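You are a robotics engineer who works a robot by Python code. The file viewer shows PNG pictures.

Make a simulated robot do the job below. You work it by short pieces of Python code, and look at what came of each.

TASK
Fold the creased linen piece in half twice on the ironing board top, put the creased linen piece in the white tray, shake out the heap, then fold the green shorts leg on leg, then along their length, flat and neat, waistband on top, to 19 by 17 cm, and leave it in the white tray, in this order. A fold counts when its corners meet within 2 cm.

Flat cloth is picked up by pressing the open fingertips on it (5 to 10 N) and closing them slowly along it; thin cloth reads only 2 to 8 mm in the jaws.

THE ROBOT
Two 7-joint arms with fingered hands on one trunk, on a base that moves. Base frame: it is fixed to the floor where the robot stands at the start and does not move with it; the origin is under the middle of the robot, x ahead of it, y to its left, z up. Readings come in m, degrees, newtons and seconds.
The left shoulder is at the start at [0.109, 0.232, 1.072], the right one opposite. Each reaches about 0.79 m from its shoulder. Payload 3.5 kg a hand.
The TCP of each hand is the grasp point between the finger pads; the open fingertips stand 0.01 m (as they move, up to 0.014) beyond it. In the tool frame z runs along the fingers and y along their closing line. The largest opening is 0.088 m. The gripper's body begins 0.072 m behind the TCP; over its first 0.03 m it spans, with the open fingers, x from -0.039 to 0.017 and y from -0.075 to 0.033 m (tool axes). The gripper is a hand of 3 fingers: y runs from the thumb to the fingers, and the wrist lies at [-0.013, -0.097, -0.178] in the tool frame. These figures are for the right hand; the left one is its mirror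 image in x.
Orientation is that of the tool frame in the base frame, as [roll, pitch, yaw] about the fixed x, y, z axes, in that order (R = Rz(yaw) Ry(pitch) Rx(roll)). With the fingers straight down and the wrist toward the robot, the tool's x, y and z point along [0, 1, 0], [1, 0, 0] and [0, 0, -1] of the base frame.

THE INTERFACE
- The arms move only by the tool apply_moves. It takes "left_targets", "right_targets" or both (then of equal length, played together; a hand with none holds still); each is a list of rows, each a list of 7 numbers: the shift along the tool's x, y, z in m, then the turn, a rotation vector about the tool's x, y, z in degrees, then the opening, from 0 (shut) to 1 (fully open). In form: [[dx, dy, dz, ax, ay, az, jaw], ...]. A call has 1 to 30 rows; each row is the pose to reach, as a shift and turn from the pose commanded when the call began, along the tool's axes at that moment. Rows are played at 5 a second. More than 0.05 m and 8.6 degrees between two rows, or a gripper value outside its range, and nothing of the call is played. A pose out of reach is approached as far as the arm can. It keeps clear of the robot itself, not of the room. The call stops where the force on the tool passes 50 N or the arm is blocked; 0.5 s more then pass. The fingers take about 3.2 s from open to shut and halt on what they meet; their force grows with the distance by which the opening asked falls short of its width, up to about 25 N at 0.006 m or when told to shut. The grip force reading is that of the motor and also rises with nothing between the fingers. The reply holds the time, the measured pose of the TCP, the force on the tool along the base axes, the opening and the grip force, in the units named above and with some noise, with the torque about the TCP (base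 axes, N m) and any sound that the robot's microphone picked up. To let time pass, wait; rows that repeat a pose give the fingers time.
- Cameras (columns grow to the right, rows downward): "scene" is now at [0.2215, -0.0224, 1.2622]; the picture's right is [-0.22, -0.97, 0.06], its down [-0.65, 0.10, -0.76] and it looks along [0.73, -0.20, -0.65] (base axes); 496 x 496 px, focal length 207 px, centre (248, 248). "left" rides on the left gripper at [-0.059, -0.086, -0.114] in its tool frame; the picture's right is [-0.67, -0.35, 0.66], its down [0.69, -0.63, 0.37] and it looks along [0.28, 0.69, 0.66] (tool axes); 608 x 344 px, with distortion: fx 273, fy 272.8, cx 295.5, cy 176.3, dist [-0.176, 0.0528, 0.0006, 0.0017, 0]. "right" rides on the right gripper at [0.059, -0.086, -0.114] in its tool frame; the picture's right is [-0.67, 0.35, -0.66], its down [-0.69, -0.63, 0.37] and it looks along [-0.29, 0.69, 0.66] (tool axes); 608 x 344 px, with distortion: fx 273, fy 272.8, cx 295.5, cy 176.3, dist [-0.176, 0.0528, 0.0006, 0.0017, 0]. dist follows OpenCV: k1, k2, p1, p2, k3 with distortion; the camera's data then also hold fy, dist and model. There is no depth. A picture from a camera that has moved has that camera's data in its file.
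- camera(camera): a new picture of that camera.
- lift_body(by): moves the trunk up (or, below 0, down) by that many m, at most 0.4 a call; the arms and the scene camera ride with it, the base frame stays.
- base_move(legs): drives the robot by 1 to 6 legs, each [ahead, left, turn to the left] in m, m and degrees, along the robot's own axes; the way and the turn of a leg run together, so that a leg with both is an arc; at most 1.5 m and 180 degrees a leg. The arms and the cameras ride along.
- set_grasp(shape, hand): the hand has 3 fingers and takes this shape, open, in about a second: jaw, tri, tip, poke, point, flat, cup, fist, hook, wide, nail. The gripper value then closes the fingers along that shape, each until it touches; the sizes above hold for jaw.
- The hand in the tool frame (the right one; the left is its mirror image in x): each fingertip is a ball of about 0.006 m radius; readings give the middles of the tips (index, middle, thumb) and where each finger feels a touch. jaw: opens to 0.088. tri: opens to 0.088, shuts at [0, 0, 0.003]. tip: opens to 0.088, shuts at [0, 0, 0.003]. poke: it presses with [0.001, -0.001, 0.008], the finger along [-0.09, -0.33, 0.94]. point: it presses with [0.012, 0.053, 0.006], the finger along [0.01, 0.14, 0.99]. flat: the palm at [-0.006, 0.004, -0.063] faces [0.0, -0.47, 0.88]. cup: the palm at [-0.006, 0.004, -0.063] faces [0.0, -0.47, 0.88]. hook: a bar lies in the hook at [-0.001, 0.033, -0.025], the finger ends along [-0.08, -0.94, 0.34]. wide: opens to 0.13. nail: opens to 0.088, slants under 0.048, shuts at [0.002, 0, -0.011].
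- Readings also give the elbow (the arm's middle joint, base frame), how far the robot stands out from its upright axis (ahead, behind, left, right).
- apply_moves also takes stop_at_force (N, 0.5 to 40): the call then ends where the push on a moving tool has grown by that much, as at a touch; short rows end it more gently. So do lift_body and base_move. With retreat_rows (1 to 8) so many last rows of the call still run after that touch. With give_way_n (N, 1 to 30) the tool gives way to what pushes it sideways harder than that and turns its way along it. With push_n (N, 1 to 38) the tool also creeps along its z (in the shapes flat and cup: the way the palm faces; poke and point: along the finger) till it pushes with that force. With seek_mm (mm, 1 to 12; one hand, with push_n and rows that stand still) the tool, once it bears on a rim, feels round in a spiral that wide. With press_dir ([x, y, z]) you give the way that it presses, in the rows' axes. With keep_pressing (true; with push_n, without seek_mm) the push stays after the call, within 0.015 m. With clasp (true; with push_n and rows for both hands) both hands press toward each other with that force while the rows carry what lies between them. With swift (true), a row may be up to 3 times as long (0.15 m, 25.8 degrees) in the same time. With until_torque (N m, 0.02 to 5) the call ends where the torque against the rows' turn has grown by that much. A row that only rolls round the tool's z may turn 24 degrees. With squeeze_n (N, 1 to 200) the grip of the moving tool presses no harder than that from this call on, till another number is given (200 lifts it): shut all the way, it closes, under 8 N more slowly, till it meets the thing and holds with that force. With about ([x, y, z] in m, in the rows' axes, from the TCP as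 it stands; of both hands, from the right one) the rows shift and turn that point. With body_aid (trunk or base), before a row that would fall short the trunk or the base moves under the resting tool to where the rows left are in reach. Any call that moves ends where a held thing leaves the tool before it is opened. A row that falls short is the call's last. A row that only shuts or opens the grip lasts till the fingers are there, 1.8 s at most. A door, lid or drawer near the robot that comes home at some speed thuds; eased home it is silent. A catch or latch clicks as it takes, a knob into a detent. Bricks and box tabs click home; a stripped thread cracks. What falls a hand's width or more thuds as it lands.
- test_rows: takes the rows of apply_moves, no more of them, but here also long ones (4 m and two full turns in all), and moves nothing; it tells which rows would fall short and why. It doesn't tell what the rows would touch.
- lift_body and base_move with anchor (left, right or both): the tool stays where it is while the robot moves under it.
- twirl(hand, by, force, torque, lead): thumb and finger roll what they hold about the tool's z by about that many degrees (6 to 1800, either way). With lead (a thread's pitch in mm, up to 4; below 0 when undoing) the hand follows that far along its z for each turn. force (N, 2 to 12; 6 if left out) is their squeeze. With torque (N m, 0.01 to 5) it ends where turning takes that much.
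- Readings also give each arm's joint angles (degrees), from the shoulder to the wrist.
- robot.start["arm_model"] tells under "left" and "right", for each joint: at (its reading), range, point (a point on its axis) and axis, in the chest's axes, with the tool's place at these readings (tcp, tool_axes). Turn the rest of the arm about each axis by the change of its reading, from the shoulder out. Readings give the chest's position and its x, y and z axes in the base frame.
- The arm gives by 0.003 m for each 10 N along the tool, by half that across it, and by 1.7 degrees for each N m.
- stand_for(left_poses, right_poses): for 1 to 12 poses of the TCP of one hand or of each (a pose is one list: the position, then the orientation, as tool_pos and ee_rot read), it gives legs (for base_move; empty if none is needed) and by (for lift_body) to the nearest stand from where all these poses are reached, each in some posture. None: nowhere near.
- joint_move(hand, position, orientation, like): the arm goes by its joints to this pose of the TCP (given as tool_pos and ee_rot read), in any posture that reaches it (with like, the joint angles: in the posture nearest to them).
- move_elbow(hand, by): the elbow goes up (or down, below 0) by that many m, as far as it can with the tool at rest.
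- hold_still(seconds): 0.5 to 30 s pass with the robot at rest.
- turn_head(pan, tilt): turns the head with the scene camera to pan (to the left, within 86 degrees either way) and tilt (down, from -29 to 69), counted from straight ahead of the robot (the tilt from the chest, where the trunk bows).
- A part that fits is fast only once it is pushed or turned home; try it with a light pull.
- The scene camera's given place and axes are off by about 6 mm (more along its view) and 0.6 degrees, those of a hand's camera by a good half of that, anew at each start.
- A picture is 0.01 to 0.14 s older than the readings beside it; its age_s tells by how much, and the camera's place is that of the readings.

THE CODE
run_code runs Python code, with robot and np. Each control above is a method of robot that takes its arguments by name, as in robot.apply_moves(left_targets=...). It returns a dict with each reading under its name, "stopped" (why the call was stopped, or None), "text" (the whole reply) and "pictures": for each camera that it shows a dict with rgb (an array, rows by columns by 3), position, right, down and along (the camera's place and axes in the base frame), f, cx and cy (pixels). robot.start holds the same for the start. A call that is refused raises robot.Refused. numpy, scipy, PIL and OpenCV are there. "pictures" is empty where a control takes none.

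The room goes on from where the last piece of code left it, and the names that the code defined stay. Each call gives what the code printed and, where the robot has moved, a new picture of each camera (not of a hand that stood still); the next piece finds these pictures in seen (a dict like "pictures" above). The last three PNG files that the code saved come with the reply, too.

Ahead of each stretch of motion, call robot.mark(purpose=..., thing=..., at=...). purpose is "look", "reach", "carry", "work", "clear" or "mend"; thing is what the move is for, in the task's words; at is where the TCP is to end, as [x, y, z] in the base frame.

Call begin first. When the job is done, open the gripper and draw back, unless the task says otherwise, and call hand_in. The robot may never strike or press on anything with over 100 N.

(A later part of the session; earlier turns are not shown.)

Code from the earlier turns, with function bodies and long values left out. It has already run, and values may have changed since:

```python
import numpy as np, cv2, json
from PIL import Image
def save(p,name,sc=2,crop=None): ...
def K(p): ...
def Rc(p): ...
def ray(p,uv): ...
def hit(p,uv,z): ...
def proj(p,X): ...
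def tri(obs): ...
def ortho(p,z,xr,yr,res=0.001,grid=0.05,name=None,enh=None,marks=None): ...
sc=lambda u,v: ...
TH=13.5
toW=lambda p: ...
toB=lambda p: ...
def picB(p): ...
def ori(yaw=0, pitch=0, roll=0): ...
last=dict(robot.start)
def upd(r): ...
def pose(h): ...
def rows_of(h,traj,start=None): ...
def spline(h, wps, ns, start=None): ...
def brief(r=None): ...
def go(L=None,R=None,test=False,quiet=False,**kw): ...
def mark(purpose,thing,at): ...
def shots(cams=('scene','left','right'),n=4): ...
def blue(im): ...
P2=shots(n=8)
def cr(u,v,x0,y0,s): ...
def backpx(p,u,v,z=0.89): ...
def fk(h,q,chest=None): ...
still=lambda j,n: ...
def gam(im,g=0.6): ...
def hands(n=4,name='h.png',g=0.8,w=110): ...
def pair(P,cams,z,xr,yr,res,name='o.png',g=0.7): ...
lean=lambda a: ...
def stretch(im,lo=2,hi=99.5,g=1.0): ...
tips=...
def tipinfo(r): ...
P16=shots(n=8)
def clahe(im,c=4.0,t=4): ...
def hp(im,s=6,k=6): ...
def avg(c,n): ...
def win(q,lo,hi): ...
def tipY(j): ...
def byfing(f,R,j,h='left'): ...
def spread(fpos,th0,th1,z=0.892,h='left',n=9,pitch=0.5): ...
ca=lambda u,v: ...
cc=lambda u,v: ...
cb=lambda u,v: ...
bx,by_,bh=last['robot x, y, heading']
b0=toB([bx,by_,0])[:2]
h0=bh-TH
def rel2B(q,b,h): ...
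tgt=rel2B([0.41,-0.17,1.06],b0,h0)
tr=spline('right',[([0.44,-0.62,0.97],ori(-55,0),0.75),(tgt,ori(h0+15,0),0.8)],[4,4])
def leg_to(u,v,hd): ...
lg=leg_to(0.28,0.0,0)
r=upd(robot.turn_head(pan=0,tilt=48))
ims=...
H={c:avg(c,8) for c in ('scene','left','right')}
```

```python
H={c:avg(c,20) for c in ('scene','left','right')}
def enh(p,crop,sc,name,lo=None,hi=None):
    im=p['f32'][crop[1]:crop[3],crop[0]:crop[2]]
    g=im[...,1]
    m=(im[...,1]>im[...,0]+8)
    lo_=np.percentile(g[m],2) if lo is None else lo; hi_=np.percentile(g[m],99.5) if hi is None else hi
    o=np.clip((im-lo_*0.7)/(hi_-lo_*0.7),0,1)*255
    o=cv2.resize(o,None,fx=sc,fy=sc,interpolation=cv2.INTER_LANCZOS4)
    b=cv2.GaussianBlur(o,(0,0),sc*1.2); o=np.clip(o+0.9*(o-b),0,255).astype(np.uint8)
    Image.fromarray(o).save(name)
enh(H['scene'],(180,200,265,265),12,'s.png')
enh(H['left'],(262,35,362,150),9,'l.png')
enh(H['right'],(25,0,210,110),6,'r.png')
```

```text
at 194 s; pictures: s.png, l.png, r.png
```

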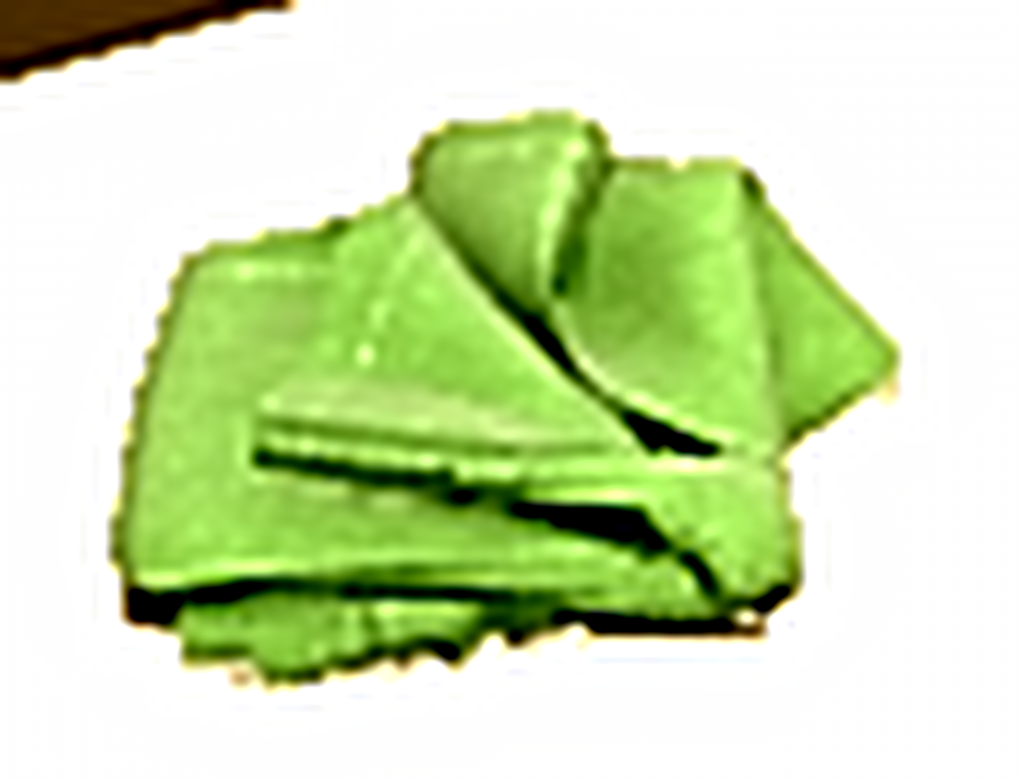

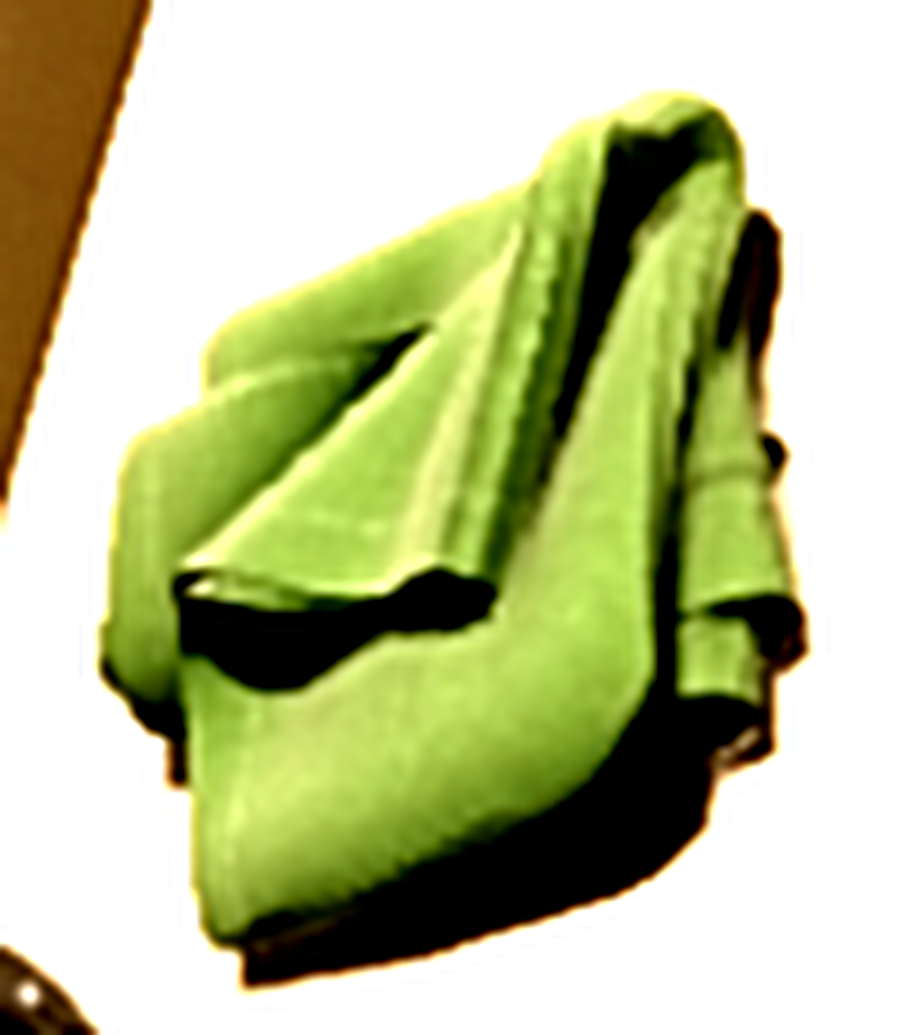

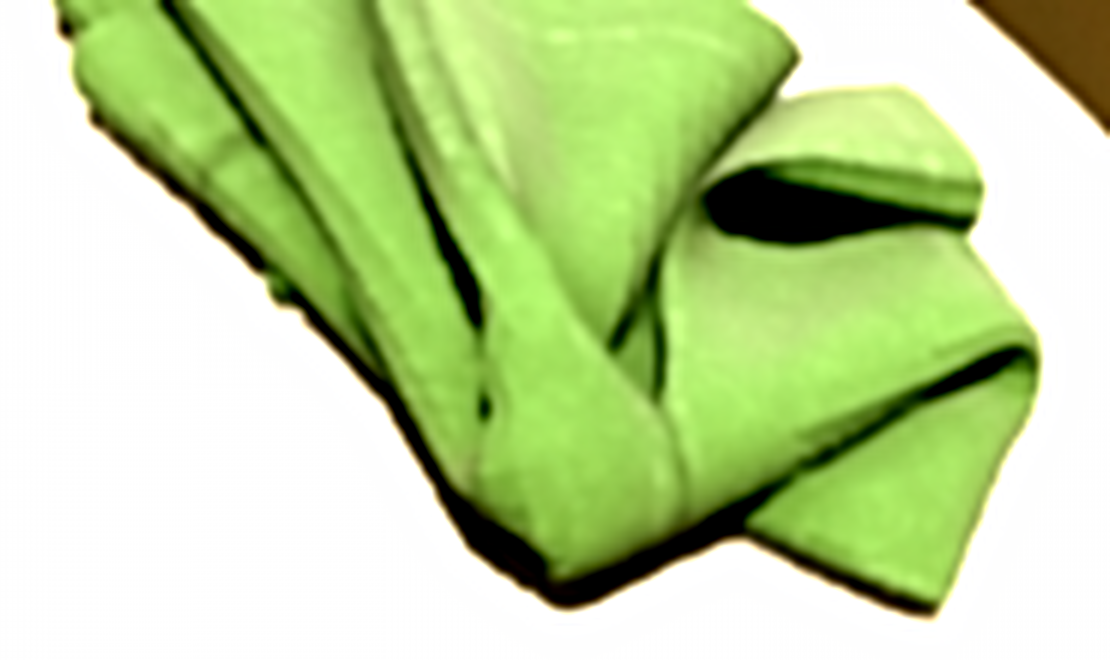

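```python
S=lambda u,v:(H['scene'],cr(u,v,180,200,12)); Lf=lambda u,v:(H['left'],cr(u,v,262,35,9)); Rt=lambda u,v:(H['right'],cr(u,v,25,0,6))
print('flap near corner',tri([S(255,440),Lf(490,590)]))
print('flap far corner',tri([S(410,205),Lf(180,578),Rt(797,58)]))
print('band1 near',tri([S(290,680),Lf(795,610)]))
print('band2 near',tri([S(185,655),Lf(755,705)]))
print('bump',tri([S(450,655),Lf(778,452),Rt(275,290)]))
print('left fold far',tri([S(190,255),Lf(215,935)]))
print('left fold near',tri([S(120,570),Lf(650,680)]))
print('right tip',tri([S(897,355),Rt(935,605)]))
print('far flap',tri([S(590,120),Rt(978,195),Lf(125,450)]))
for nm,p in (('a',P2['left']),('b',P16['right'])):
    c=proj(p,[0.79,0.08,0.9])[0]; print(nm,c,p['position'])
    x0=int(max(0,c[0]-100)); y0=int(max(0,c[1]-90))
    save(gam(p['rgb'],0.8),nm+'.png',5,(x0,y0,x0+200,y0+180))
```

```text
flap near corner (array([0.7575, 0.1382, 0.9087]), [array([0.2, 1.9]), array([-3.4, -0.1])])
flap far corner (array([0.825 , 0.115 , 0.9214]), [array([-2.2,  0.6]), array([-1.4, -1.9]), array([1.7, 4.1])])
band1 near (array([0.7173, 0.1317, 0.8712]), [array([0. , 1.5]), array([-2.6, -0.1])])
band2 near (array([0.7195, 0.1553, 0.8775]), [array([0.1, 1.6]), array([-2.9, -0.1])])
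bump (array([0.7166, 0.0996, 0.8822]), [array([-2.4,  1.7]), array([-2.3, -2.2]), array([4.1, 3.9])])
left fold far (array([0.8432, 0.1727, 0.8793]), [array([0.2, 1.4]), array([-2.4, -0.1])])
left fold near (array([0.7239, 0.165 , 0.9032]), [array([0.1, 2.1]), array([-3.8, -0.2])])
right tip (array([ 0.7888, -0.0098,  0.9093]), [array([0.1, 0.7]), array([ 1.2, -1. ])])
far flap (array([0.8504, 0.0731, 0.9231]), [array([-2.3,  1.1]), array([2.9, 3. ]), array([-1. , -1.7])])
a [378.01777562 212.60084436] [0.5947247  0.01281845 1.254     ]
b [158.92988786 126.54843589] [ 0.60278385 -0.09154653  1.2582    ]
at 194 s; pictures: a.png, b.png
```

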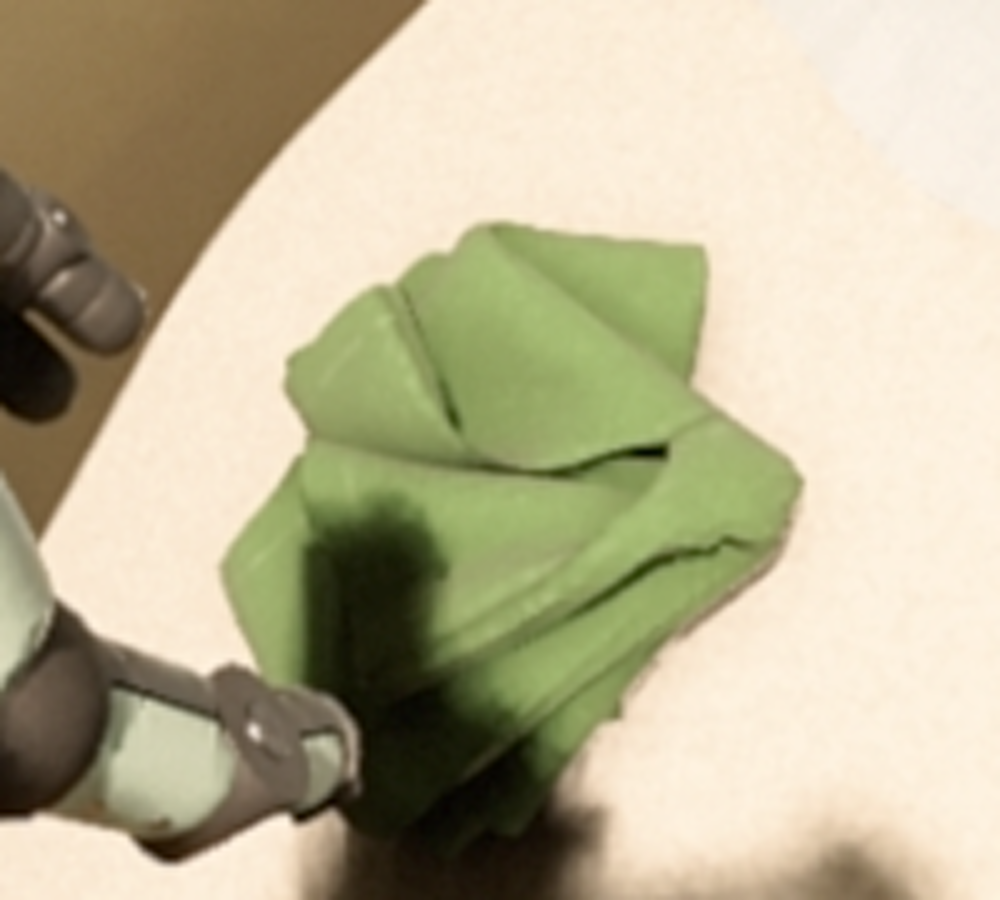

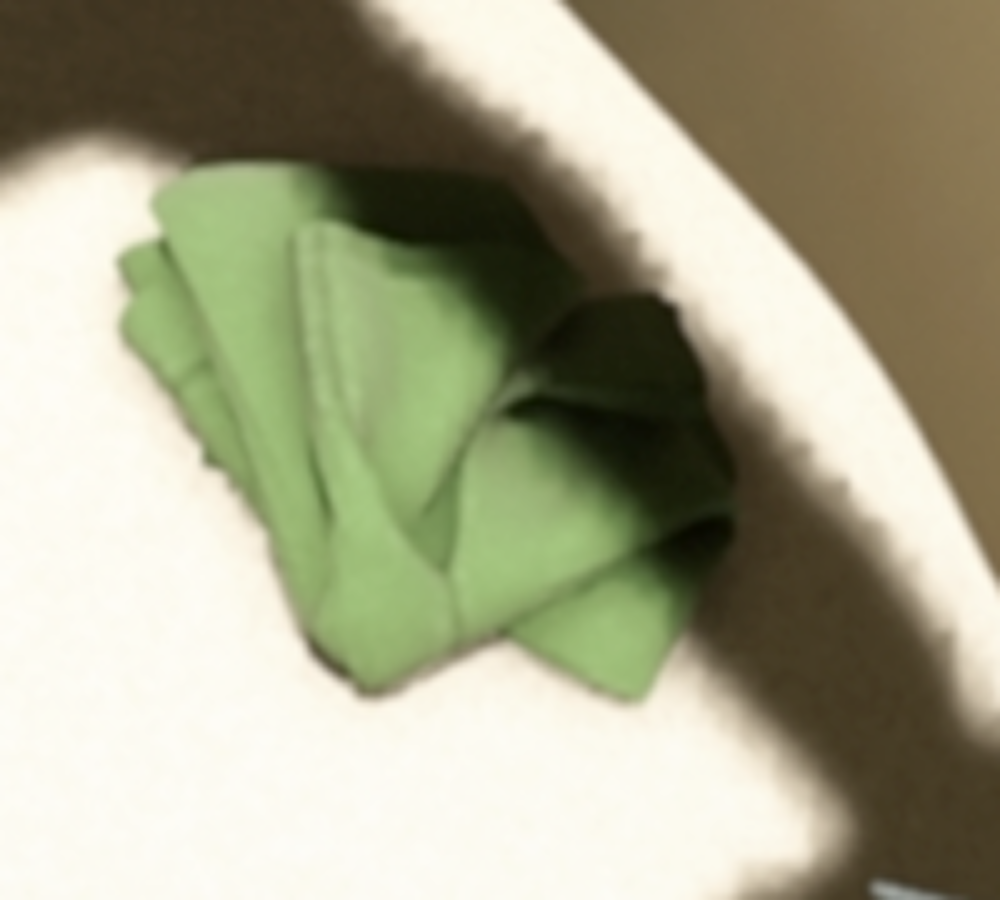

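```python
mark('reach','green shorts (waistband in the heap)',[0.70,0.19,0.96])
L=spline('left',[([0.70,0.195,0.96],ori(-45,0),0.5)],[7])
r=go(L=L,test=True)
r=go(L=L)
G1={c:avg(c,12) for c in ('scene','left')}
save(gam(G1['left']['rgb'],0.7),'l.png',2)
print(proj(G1['left'],[[0.715,0.155,0.885],[0.715,0.05,0.885]]))
```

```text
every row is in reach
left fingertips at the last pose, as now bent (base frame): [[0.667, 0.328, 0.957], [0.674, 0.34, 0.956], [0.599, 0.375, 0.958]]
t 196.9 stopped None
left [0.7    0.1957 0.9594] ypr [-45.   -0.2  -0.1] F [ 0.5  0.1 -0.1] gap 0.0437 gf 0.0 elb [0.464 0.417 0.963] q [29.8, 39.3, -6.6, 126.4, 96.7, -115.7, 39.1]
right [ 0.6828 -0.1695  1.06  ] ypr [15.4 -0.   0.2] F [ 0.6 -0.4 -0.5] gap 0.0711 gf 0.1 elb [ 0.507 -0.483  1.218] q [77.3, 80.1, -52.6, 139.5, 97.2, -91.6, 93.9]
[[358.85428563 197.55559678]
 [374.7747136   92.83678259]]
at 197 s; pictures: scene, left, l.png
```

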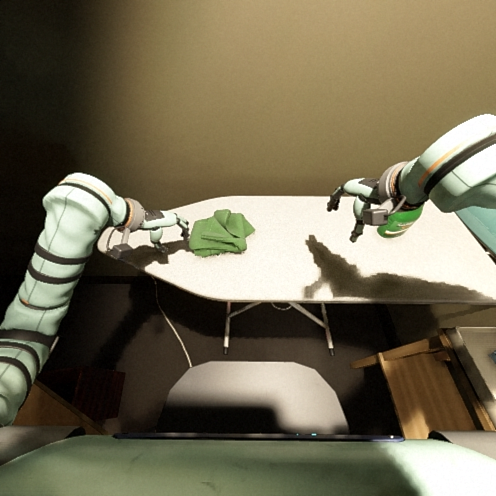

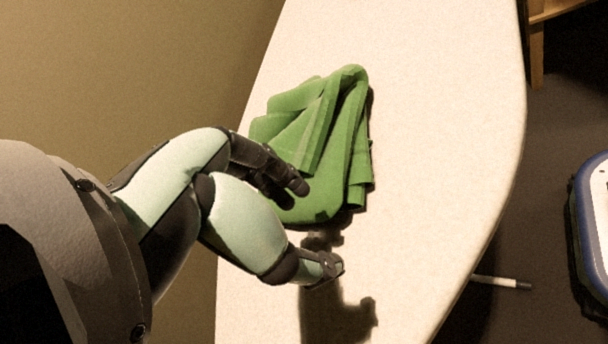

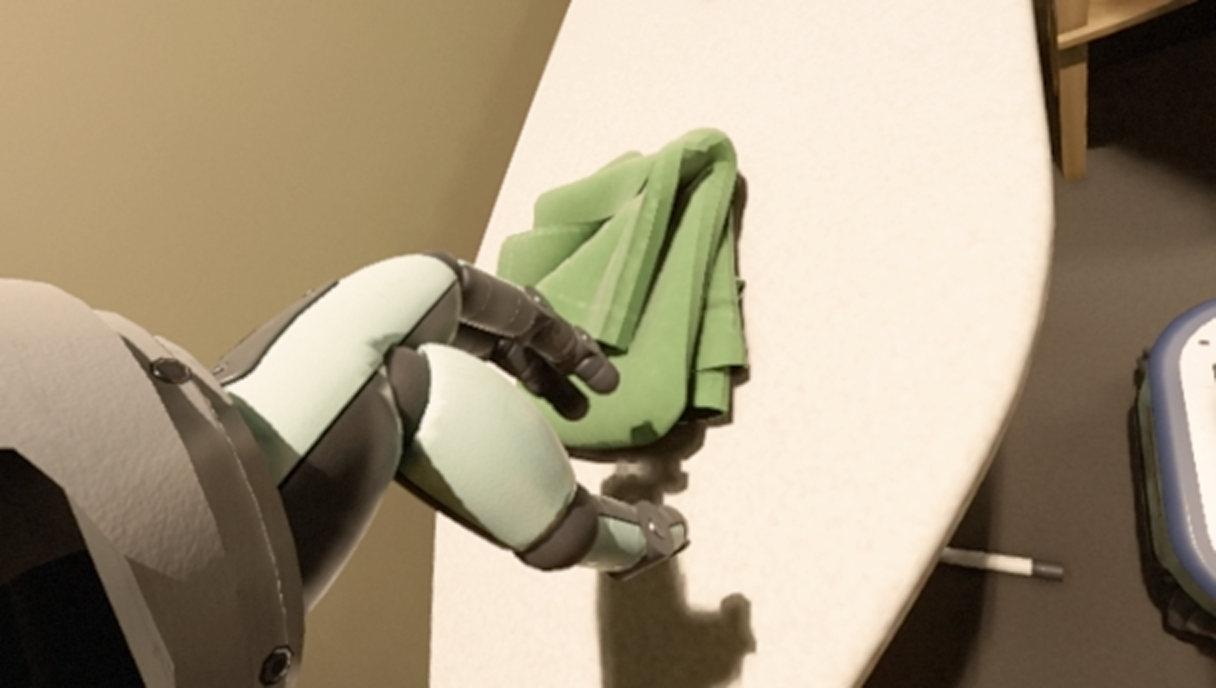

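```python
G1['left']=avg('left',30)
def enh2(p,crop,sc,name,g=0.6,us=0.8):
    im=p['f32'][crop[1]:crop[3],crop[0]:crop[2]]
    m=(im[...,1]>im[...,0]+6)
    hi_=np.percentile(im[...,1][m],99.5) if m.sum()>10 else 255
    o=np.clip(im/hi_,0,1)**g*255
    o=cv2.resize(o,None,fx=sc,fy=sc,interpolation=cv2.INTER_CUBIC)
    b=cv2.GaussianBlur(o,(0,0),sc*1.5); o=np.clip(o+us*(o-b),0,255).astype(np.uint8)
    Image.fromarray(o).save(name)
enh2(G1['left'],(320,115,395,230),10,'l.png',0.8)
enh2(G1['left'],(240,55,395,235),6,'l2.png',1.0,1.2)
```

```text
at 197 s; pictures: l.png, l2.png
```

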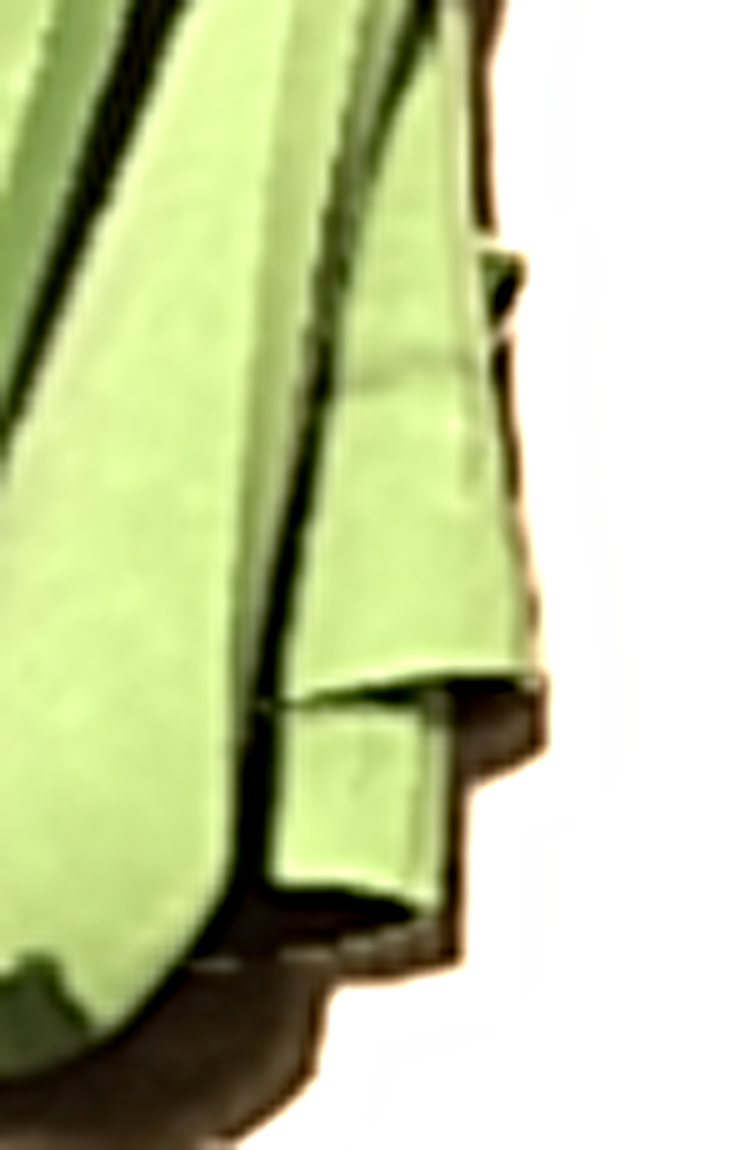

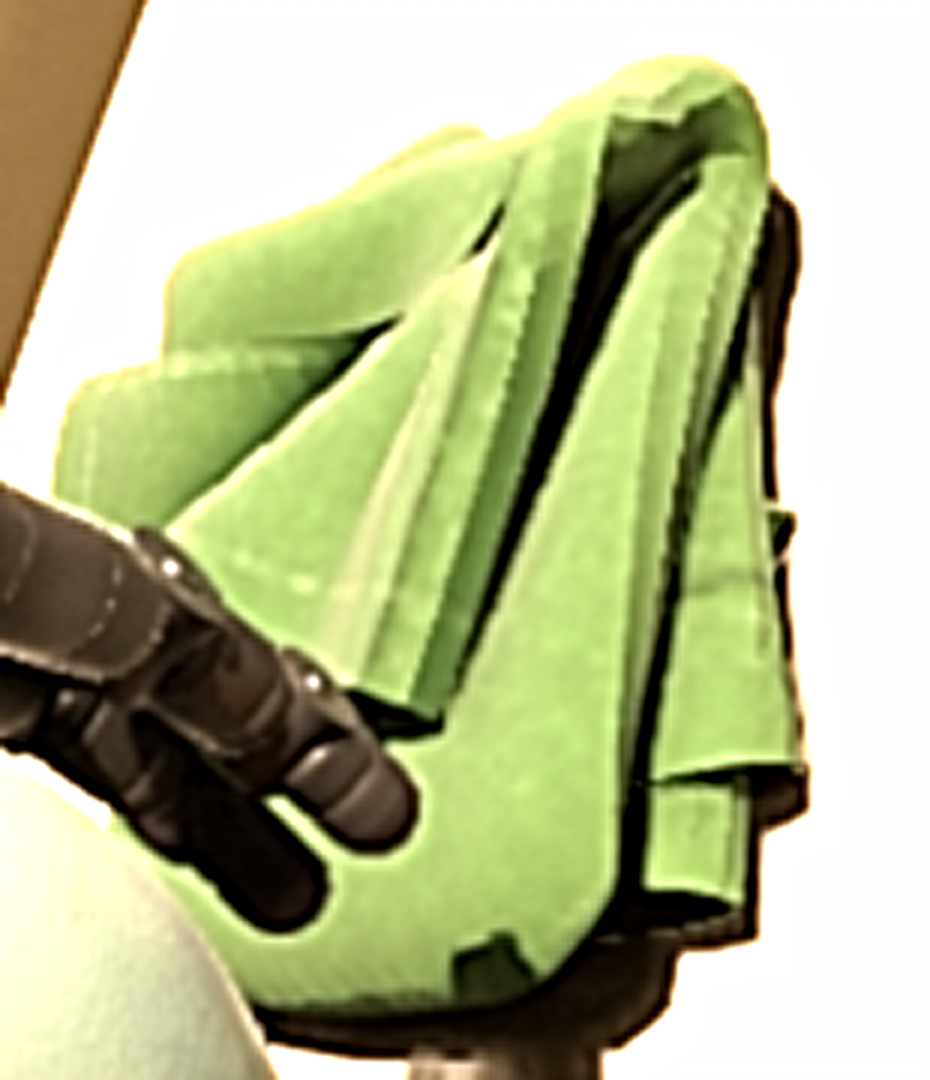

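```python
Gl=lambda u,v:(G1['left'],cr(u,v,320,115,10))
print('upper corner',tri([Gl(535,680),Lf(790,597)]))
print('upper inner',tri([Gl(285,700),Lf(692,606)]))
print('seam near',tri([Gl(470,360),Lf(760,472)]))
print('seam inner',tri([Gl(340,388),Lf(690,480)]))
print('roll near',tri([Gl(435,905),Lf(757,703)]))
print('roll inner',tri([Gl(272,880),Lf(680,693)]))
print('bump',tri([Gl(522,262),Lf(783,447)]))
for z in (0.88,0.89,0.9): print(z,hit(G1['left'],cr(535,680,320,115,10),z).round(4),hit(H['left'],cr(790,597,262,35,9),z).round(4), hit(P16['right'],cr(122,328,58,36,5),z).round(4))
print('corner 3 views',tri([Gl(535,680),Lf(790,597),(P16['right'],cr(122,328,58,36,5))]))
print('roll 3 views',tri([Gl(435,905),Lf(757,703),(P16['right'],cr(120,260,58,36,5))]))
print('bump 3 views',tri([Gl(522,262),Lf(783,447),(P16['right'],cr(205,462,58,36,5)),Rt(275,298)]))
im=ortho(G1['left'],0.892,(0.68,0.80),(0.03,0.20),res=0.0002,grid=0.01,name='o.png',enh=lambda x:gam(x,0.7))
```

```text
upper corner (array([0.7051, 0.1414, 0.8832]), [array([-0.1,  0. ]), array([ 0., -0.])])
upper inner (array([0.7181, 0.1476, 0.896 ]), [array([2.3, 0.1]), array([-1.3,  0.1])])
seam near (array([0.7144, 0.1116, 0.8844]), [array([ 0.9, -0.1]), array([-0.5,  0.1])])
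seam inner (array([0.7205, 0.1189, 0.8953]), [array([ 0.3, -0. ]), array([-0.2,  0. ])])
roll near (array([0.7114, 0.1603, 0.8816]), [array([ 0.6, -0. ]), array([-0.3,  0.1])])
roll inner (array([0.7208, 0.1614, 0.8912]), [array([1., 0.]), array([-0.6,  0. ])])
bump (array([0.7181, 0.0953, 0.8725]), [array([ 0.4, -0.1]), array([-0.2,  0.1])])
0.88 [0.7068 0.1401 0.88  ] [0.7074 0.1384 0.88  ] [0.7058 0.1497 0.88  ]
0.89 [0.7012 0.144  0.89  ] [0.7003 0.1477 0.89  ] [0.7031 0.1433 0.89  ]
0.9 [0.6956 0.1479 0.9   ] [0.6932 0.157  0.9   ] [0.7004 0.1369 0.9   ]
corner 3 views (array([0.703 , 0.1441, 0.8874]), [array([-0.5,  1.3]), array([-0.4, -0.5]), array([-0.5,  0.6])])
roll 3 views (array([0.7078, 0.1643, 0.8885]), [array([-0.3,  2.4]), array([-1.1, -0.8]), array([-0.8,  1.1])])
bump 3 views (array([0.7129, 0.1028, 0.8821]), [array([-0.3,  1.9]), array([-1. , -0.8]), array([-0.2,  0.4]), array([-0.9,  0.7])])
at 197 s; pictures: o.png
```

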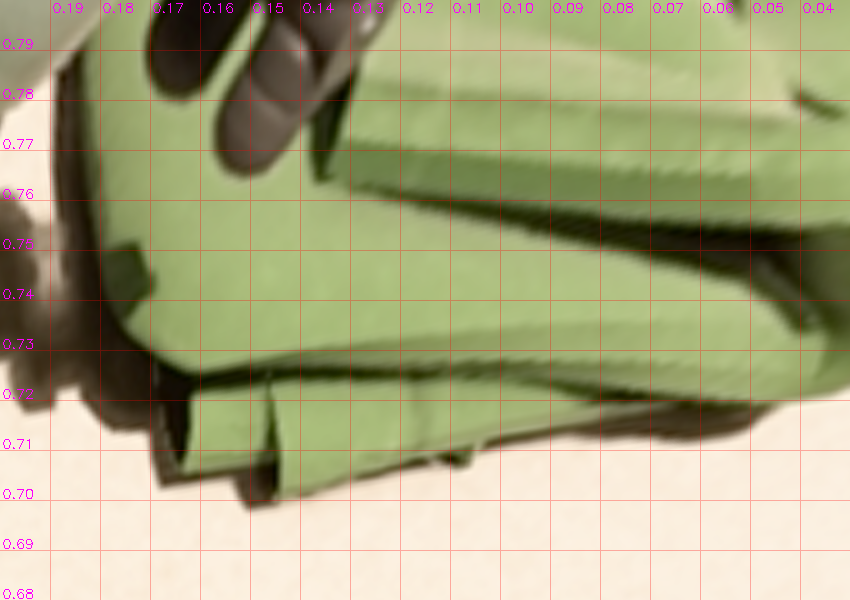

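```python
T=np.array([0.6945,0.152]); F=np.array([0.711,0.114]); d=F-T; Ld=np.linalg.norm(d); yaw=np.degrees(np.arctan2(d[1],d[0])); j0=(Ld/2-0.0065)/0.043
print(yaw,j0)
Rg=ori(yaw,4); c=np.r_[(T+F)/2,0.908]+Rg@np.array([-0.001,0,0])
mark('reach','green shorts (waist corner)',c)
L=spline('left',[(c+[-0.004,0.012,0.018],ori(yaw+5,3),j0),(c,Rg,j0)],[4,3])
r=go(L=L)
print(np.round(tips('left'),4))
G2={c_:avg(c_,10) for c_ in ('left',)}
p=G2['left']; print(proj(p,[[0.703,0.144,0.8874]]))
enh2(p,(250,110,420,290),6,'l.png',0.7,0.5)
```

```text
-66.52900688183918 0.33055404387156634
t 198.7 stopped None
left [0.7022 0.1322 0.9086] ypr [-66.6   3.9   0. ] F [0.2 1.3 0.3] gap 0.0271 gf 0.2 elb [0.462 0.363 0.926] q [28.4, 27.5, -11.2, 117.5, 94.7, -110.2, 11.5]
right [ 0.683  -0.1697  1.0599] ypr [15.4 -0.   0.2] F [ 0.7 -0.5  0. ] gap 0.0711 gf 0.0 elb [ 0.507 -0.483  1.218] q [77.3, 80.0, -52.6, 139.5, 97.1, -91.6, 93.9]
[[0.7053 0.1114 0.906 ]
 [0.7177 0.1173 0.9065]
 [0.6942 0.1506 0.9049]]
[[327.63725164 254.59990453]]
at 199 s; pictures: scene, left, l.png
```

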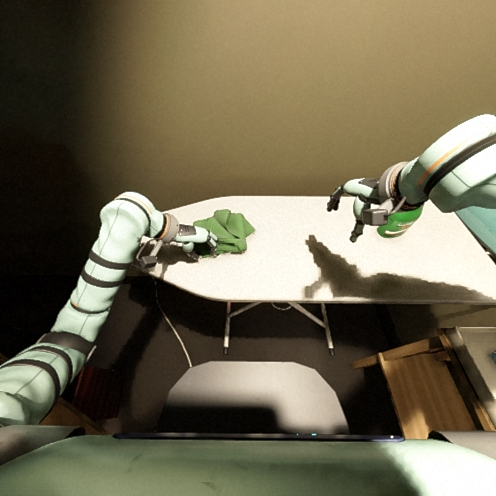

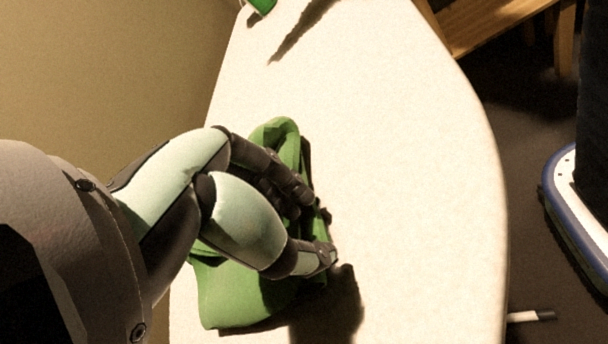

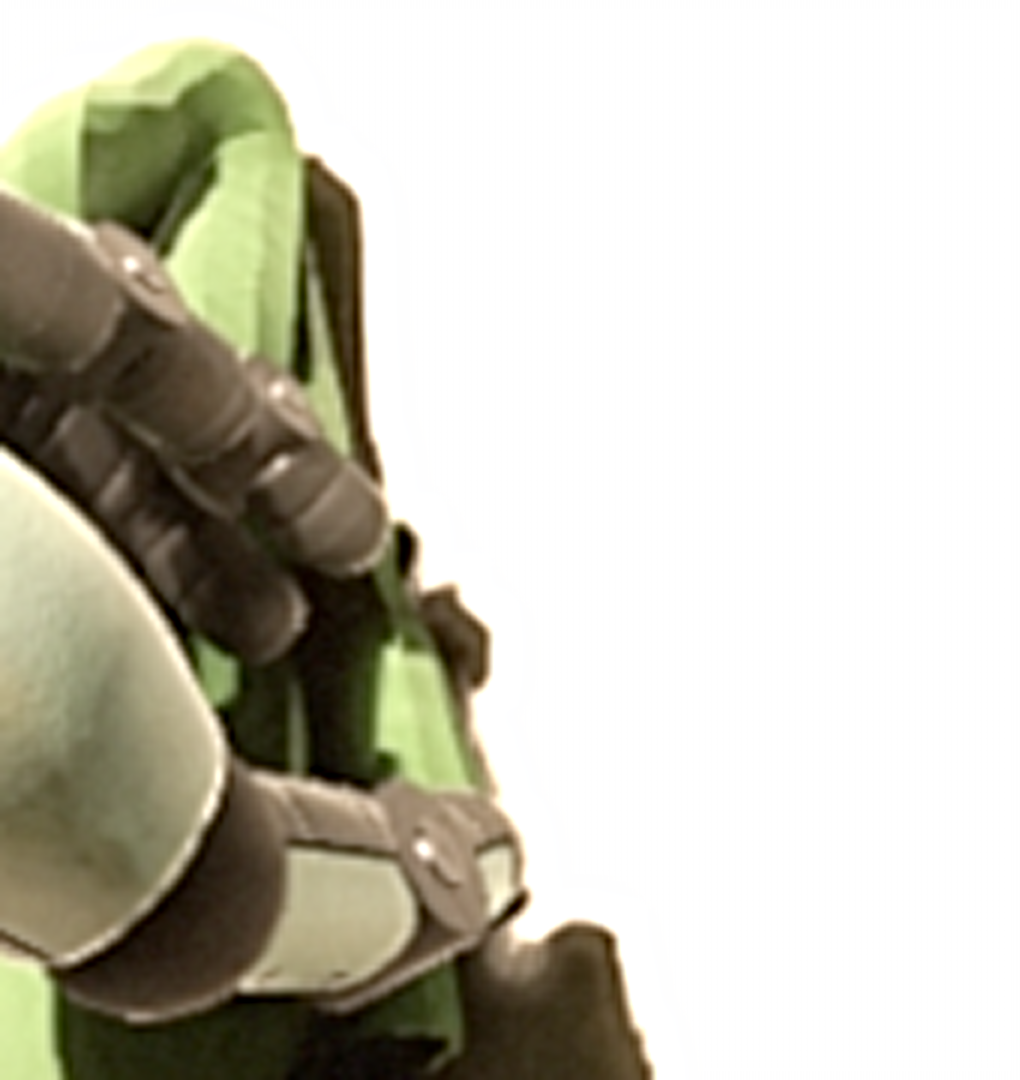

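```python
mark('reach','green shorts (waist corner)',[0.699,0.144,0.89])
p0,R_=pose('left')
L=spline('left',[(np.r_[p0[:2]+[0.0003,0.001],0.893],Rg,j0)],[3])
r=go(L=L,quiet=True)
r=upd(robot.apply_moves(left_targets=still(j0,4),push_n=6)); brief(r); tipinfo(r); print(np.round(tips('left'),4))
G3=avg('left',6); enh2(G3,(250,110,420,290),6,'l.png',0.6,0.5)
```

```text
t 200.9 stopped None
left [0.7018 0.1324 0.8933] ypr [-66.7   4.3   0.2] F [1.4 0.3 5.2] gap 0.0285 gf 0.1 elb [0.45  0.356 0.916] q [26.1, 25.3, -10.4, 116.4, 92.4, -109.3, 7.7]
right [ 0.6826 -0.1703  1.06  ] ypr [15.4 -0.   0.2] F [ 0.8 -0.5 -0.2] gap 0.0711 gf 0.1 elb [ 0.508 -0.482  1.218] q [77.3, 80.0, -52.6, 139.4, 97.2, -91.6, 93.9]
{'left_mean force': [1.01, -0.17, 4.3], 'left_fingertips': [[-0.0054, 0.0201, 0.004], [0.0103, 0.0198, 0.0032], [0.0005, -0.0206, 0.0026]], 'right_mean force': [0.88, -0.28, -0.2], 'right_fingertips': [[0.0043, 0.0409, 0.0037], [-0.0086, 0.0418, 0.0038], [-0.0005, -0.0415, 0.0023]]}
[[0.7049 0.1116 0.8908]
 [0.7192 0.1181 0.8916]
 [0.6942 0.1513 0.8892]]
at 201 s; pictures: scene, left, l.png
```

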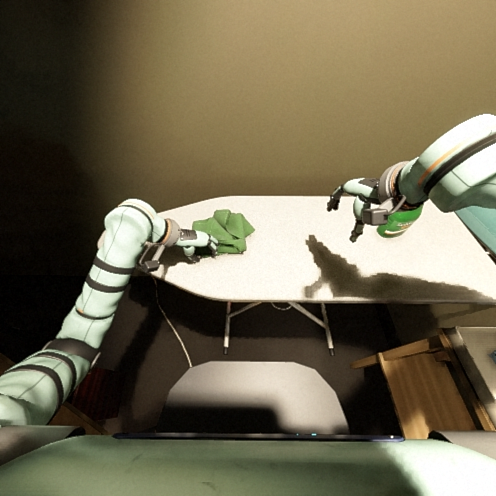

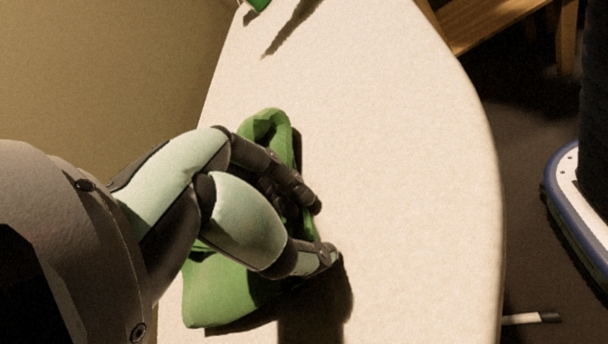

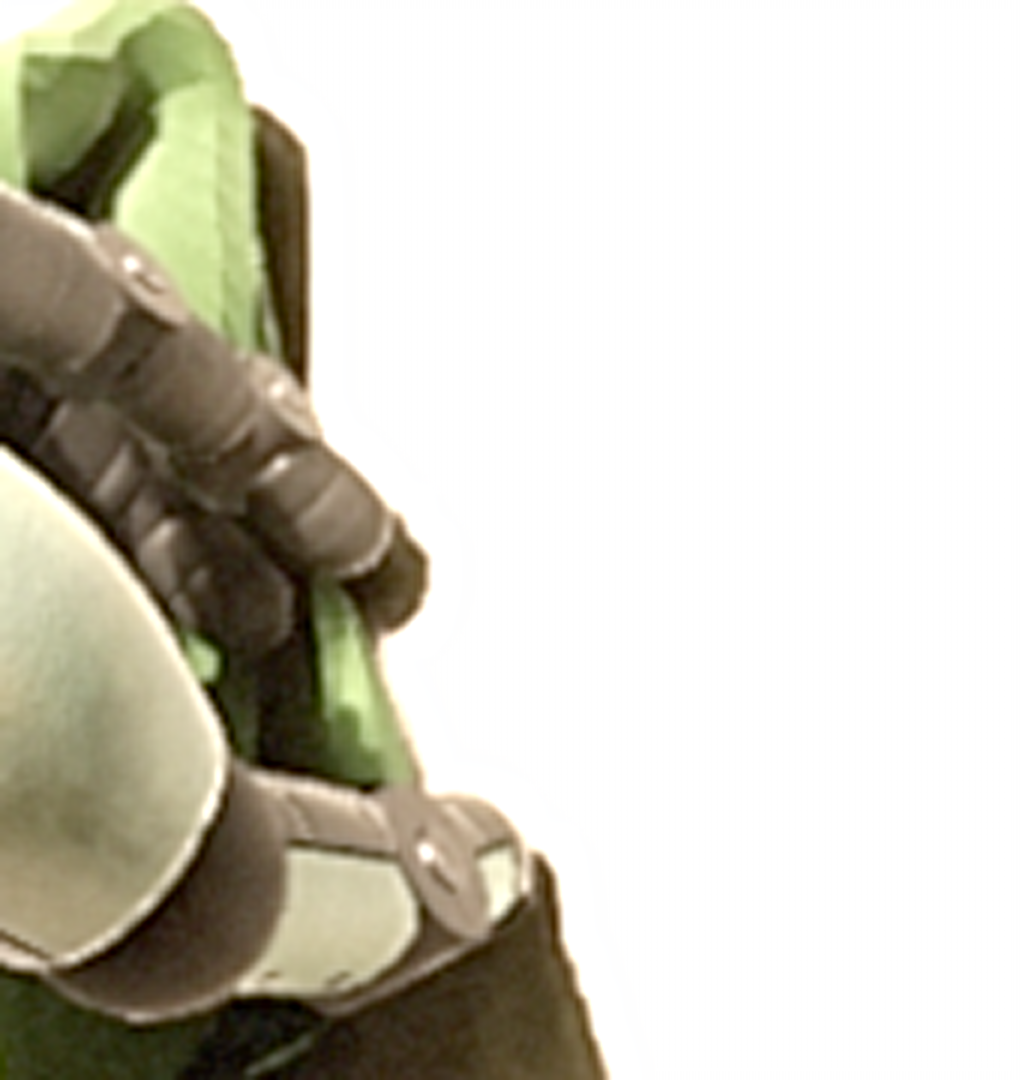

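```python
p0,R_=pose('left'); th=tips('left')[2]
n=8; L=[]
for i in range(1,n+1):
    j=j0*(1-i/n); 
    p=p0-R_[:,1]*(0.043*(j0-j))*0.85; p[2]=0.8922-0.0016*min(1,i/5)
    L.append((p,R_,j))
L+= [L[-1]]*2
r=go(L=L,squeeze_n=200); print(np.round(tips('left'),4))
G3=avg('left',6); enh2(G3,(250,110,420,290),6,'l.png',0.6,0.5)
```

```text
t 203.3 stopped None
left [0.6974 0.1436 0.8904] ypr [-66.6   4.3   0.2] F [ 2.  -1.3  5.3] gap 0.0 gf 24.6 elb [0.443 0.363 0.916] q [24.6, 26.6, -9.3, 117.1, 93.4, -108.9, 6.5]
right [ 0.6824 -0.1701  1.0601] ypr [15.4 -0.   0.2] F [ 0.2 -0.5 -0.6] gap 0.0711 gf 0.1 elb [ 0.508 -0.482  1.218] q [77.3, 80.0, -52.6, 139.4, 97.2, -91.6, 93.9]
[[0.6926 0.1401 0.888 ]
 [0.7139 0.1285 0.8893]
 [0.6973 0.1458 0.887 ]]
at 203 s; pictures: scene, left, l.png
```

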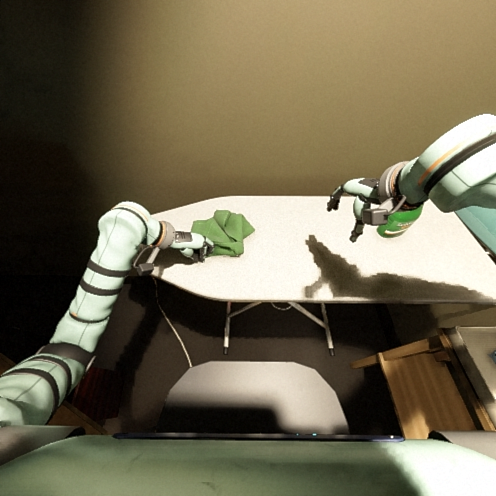

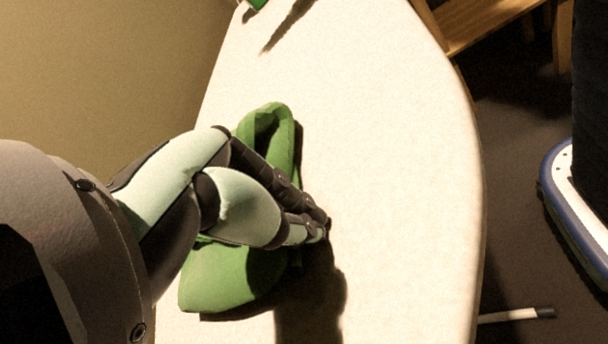

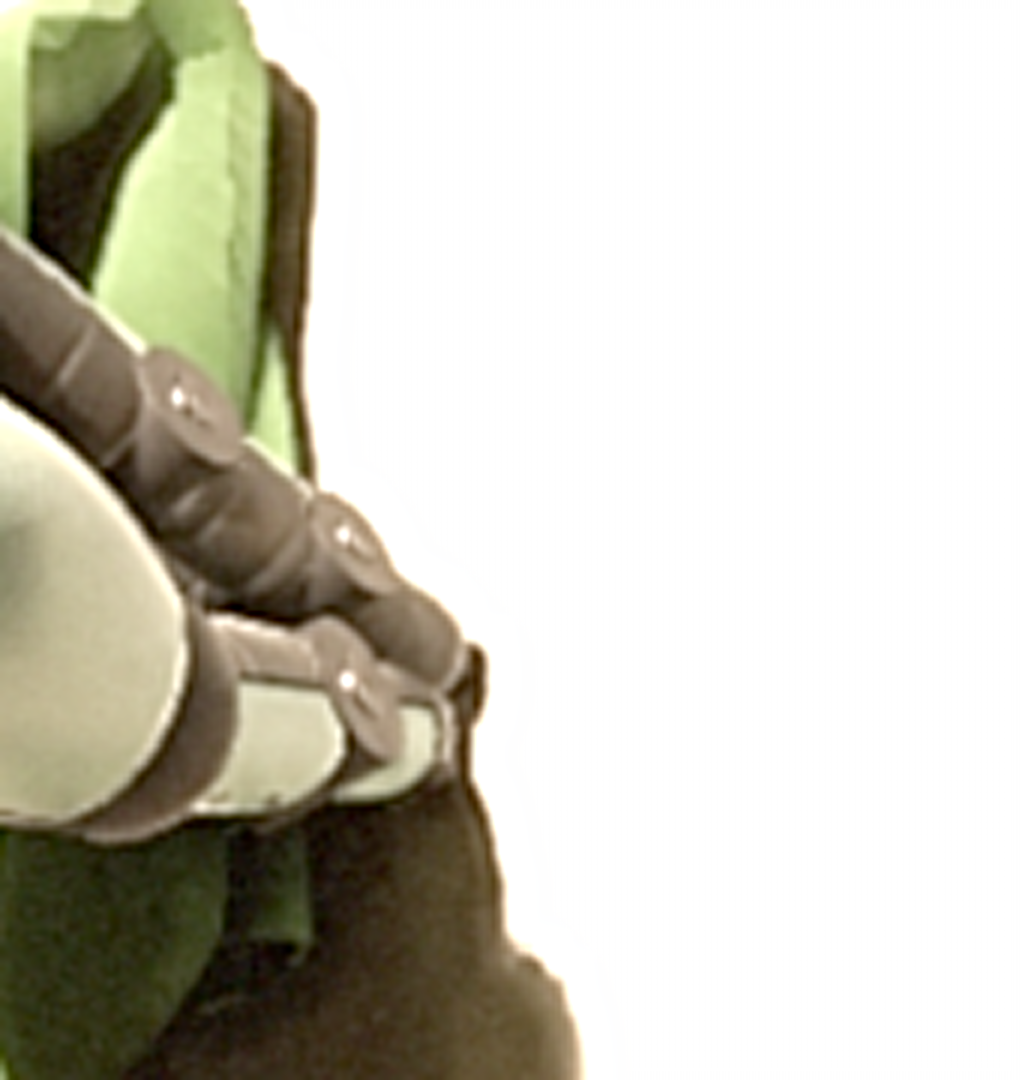

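```python
p0,R_=pose('left')
L=[(p0+[0,0,dz],R_,0) for dz in (0.0007,0.0014,0.002,0.003)]
r=go(L=L); print(np.round(tips('left'),4))
G3=avg('left',6); enh2(G3,(250,110,420,290),6,'l.png',0.6,0.5)
```

```text
t 204.2 stopped None
left [0.6974 0.1443 0.8911] ypr [-66.7   4.1   0.2] F [ 0.6 -0.9 -0.4] gap 0.0 gf 25.1 elb [0.443 0.365 0.917] q [24.7, 26.9, -9.4, 117.3, 93.7, -109.1, 7.0]
right [ 0.6829 -0.17    1.06  ] ypr [15.4 -0.   0.2] F [0.  0.1 0. ] gap 0.0711 gf 0.0 elb [ 0.507 -0.483  1.218] q [77.3, 80.1, -52.6, 139.5, 97.2, -91.6, 93.9]
[[0.6902 0.1499 0.8917]
 [0.7124 0.1349 0.8902]
 [0.7058 0.1363 0.8941]]
at 204 s; pictures: scene, l.png
```

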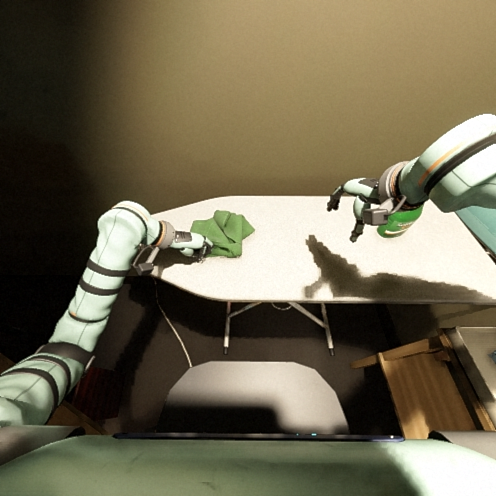

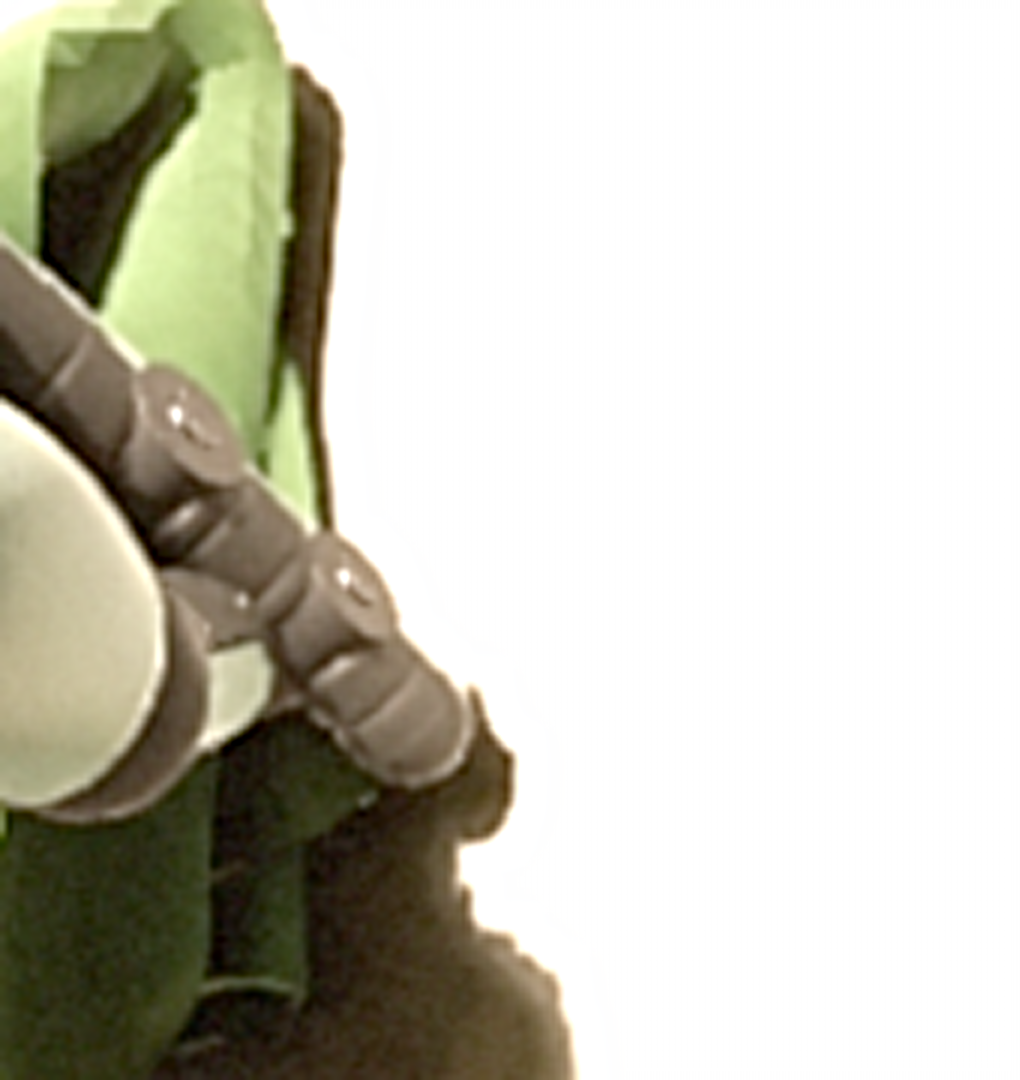

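```python
p0,R_=pose('left')
mark('mend','green shorts (waist corner)',p0+[0,0.008,0.03])
L=[(p0+[0,0,0.008],R_,0),(p0+[0,0.002,0.016],R_,0.08),(p0+[0,0.005,0.023],R_,0.16),(p0+[0,0.008,0.028],R_,0.24),(p0+[0,0.01,0.03],R_,0.3)]
r=go(L=L); print(np.round(tips('left'),4))
G3={c:avg(c,12) for c in ('left','scene')}; enh2(G3['left'],(250,100,420,280),6,'l.png',0.5,0.5)
enh2(G3['scene'],(170,200,265,270),10,'s.png',0.7,0.5)
```

```text
t 205.7 stopped None
left [0.6979 0.1544 0.921 ] ypr [-66.6   4.1   0.1] F [ 2.   1.3 -0.3] gap 0.0244 gf 0.1 elb [0.457 0.38  0.933] q [27.7, 30.6, -8.1, 119.1, 99.5, -111.7, 12.0]
right [ 0.6829 -0.1697  1.06  ] ypr [15.4 -0.   0.2] F [0.  0.1 0. ] gap 0.0711 gf 0.1 elb [ 0.507 -0.483  1.218] q [77.3, 80.1, -52.6, 139.5, 97.2, -91.6, 93.9]
[[0.7016 0.1358 0.9193]
 [0.7139 0.1406 0.9199]
 [0.6903 0.1717 0.9175]]
at 206 s; pictures: scene, left, l.png, s.png
```

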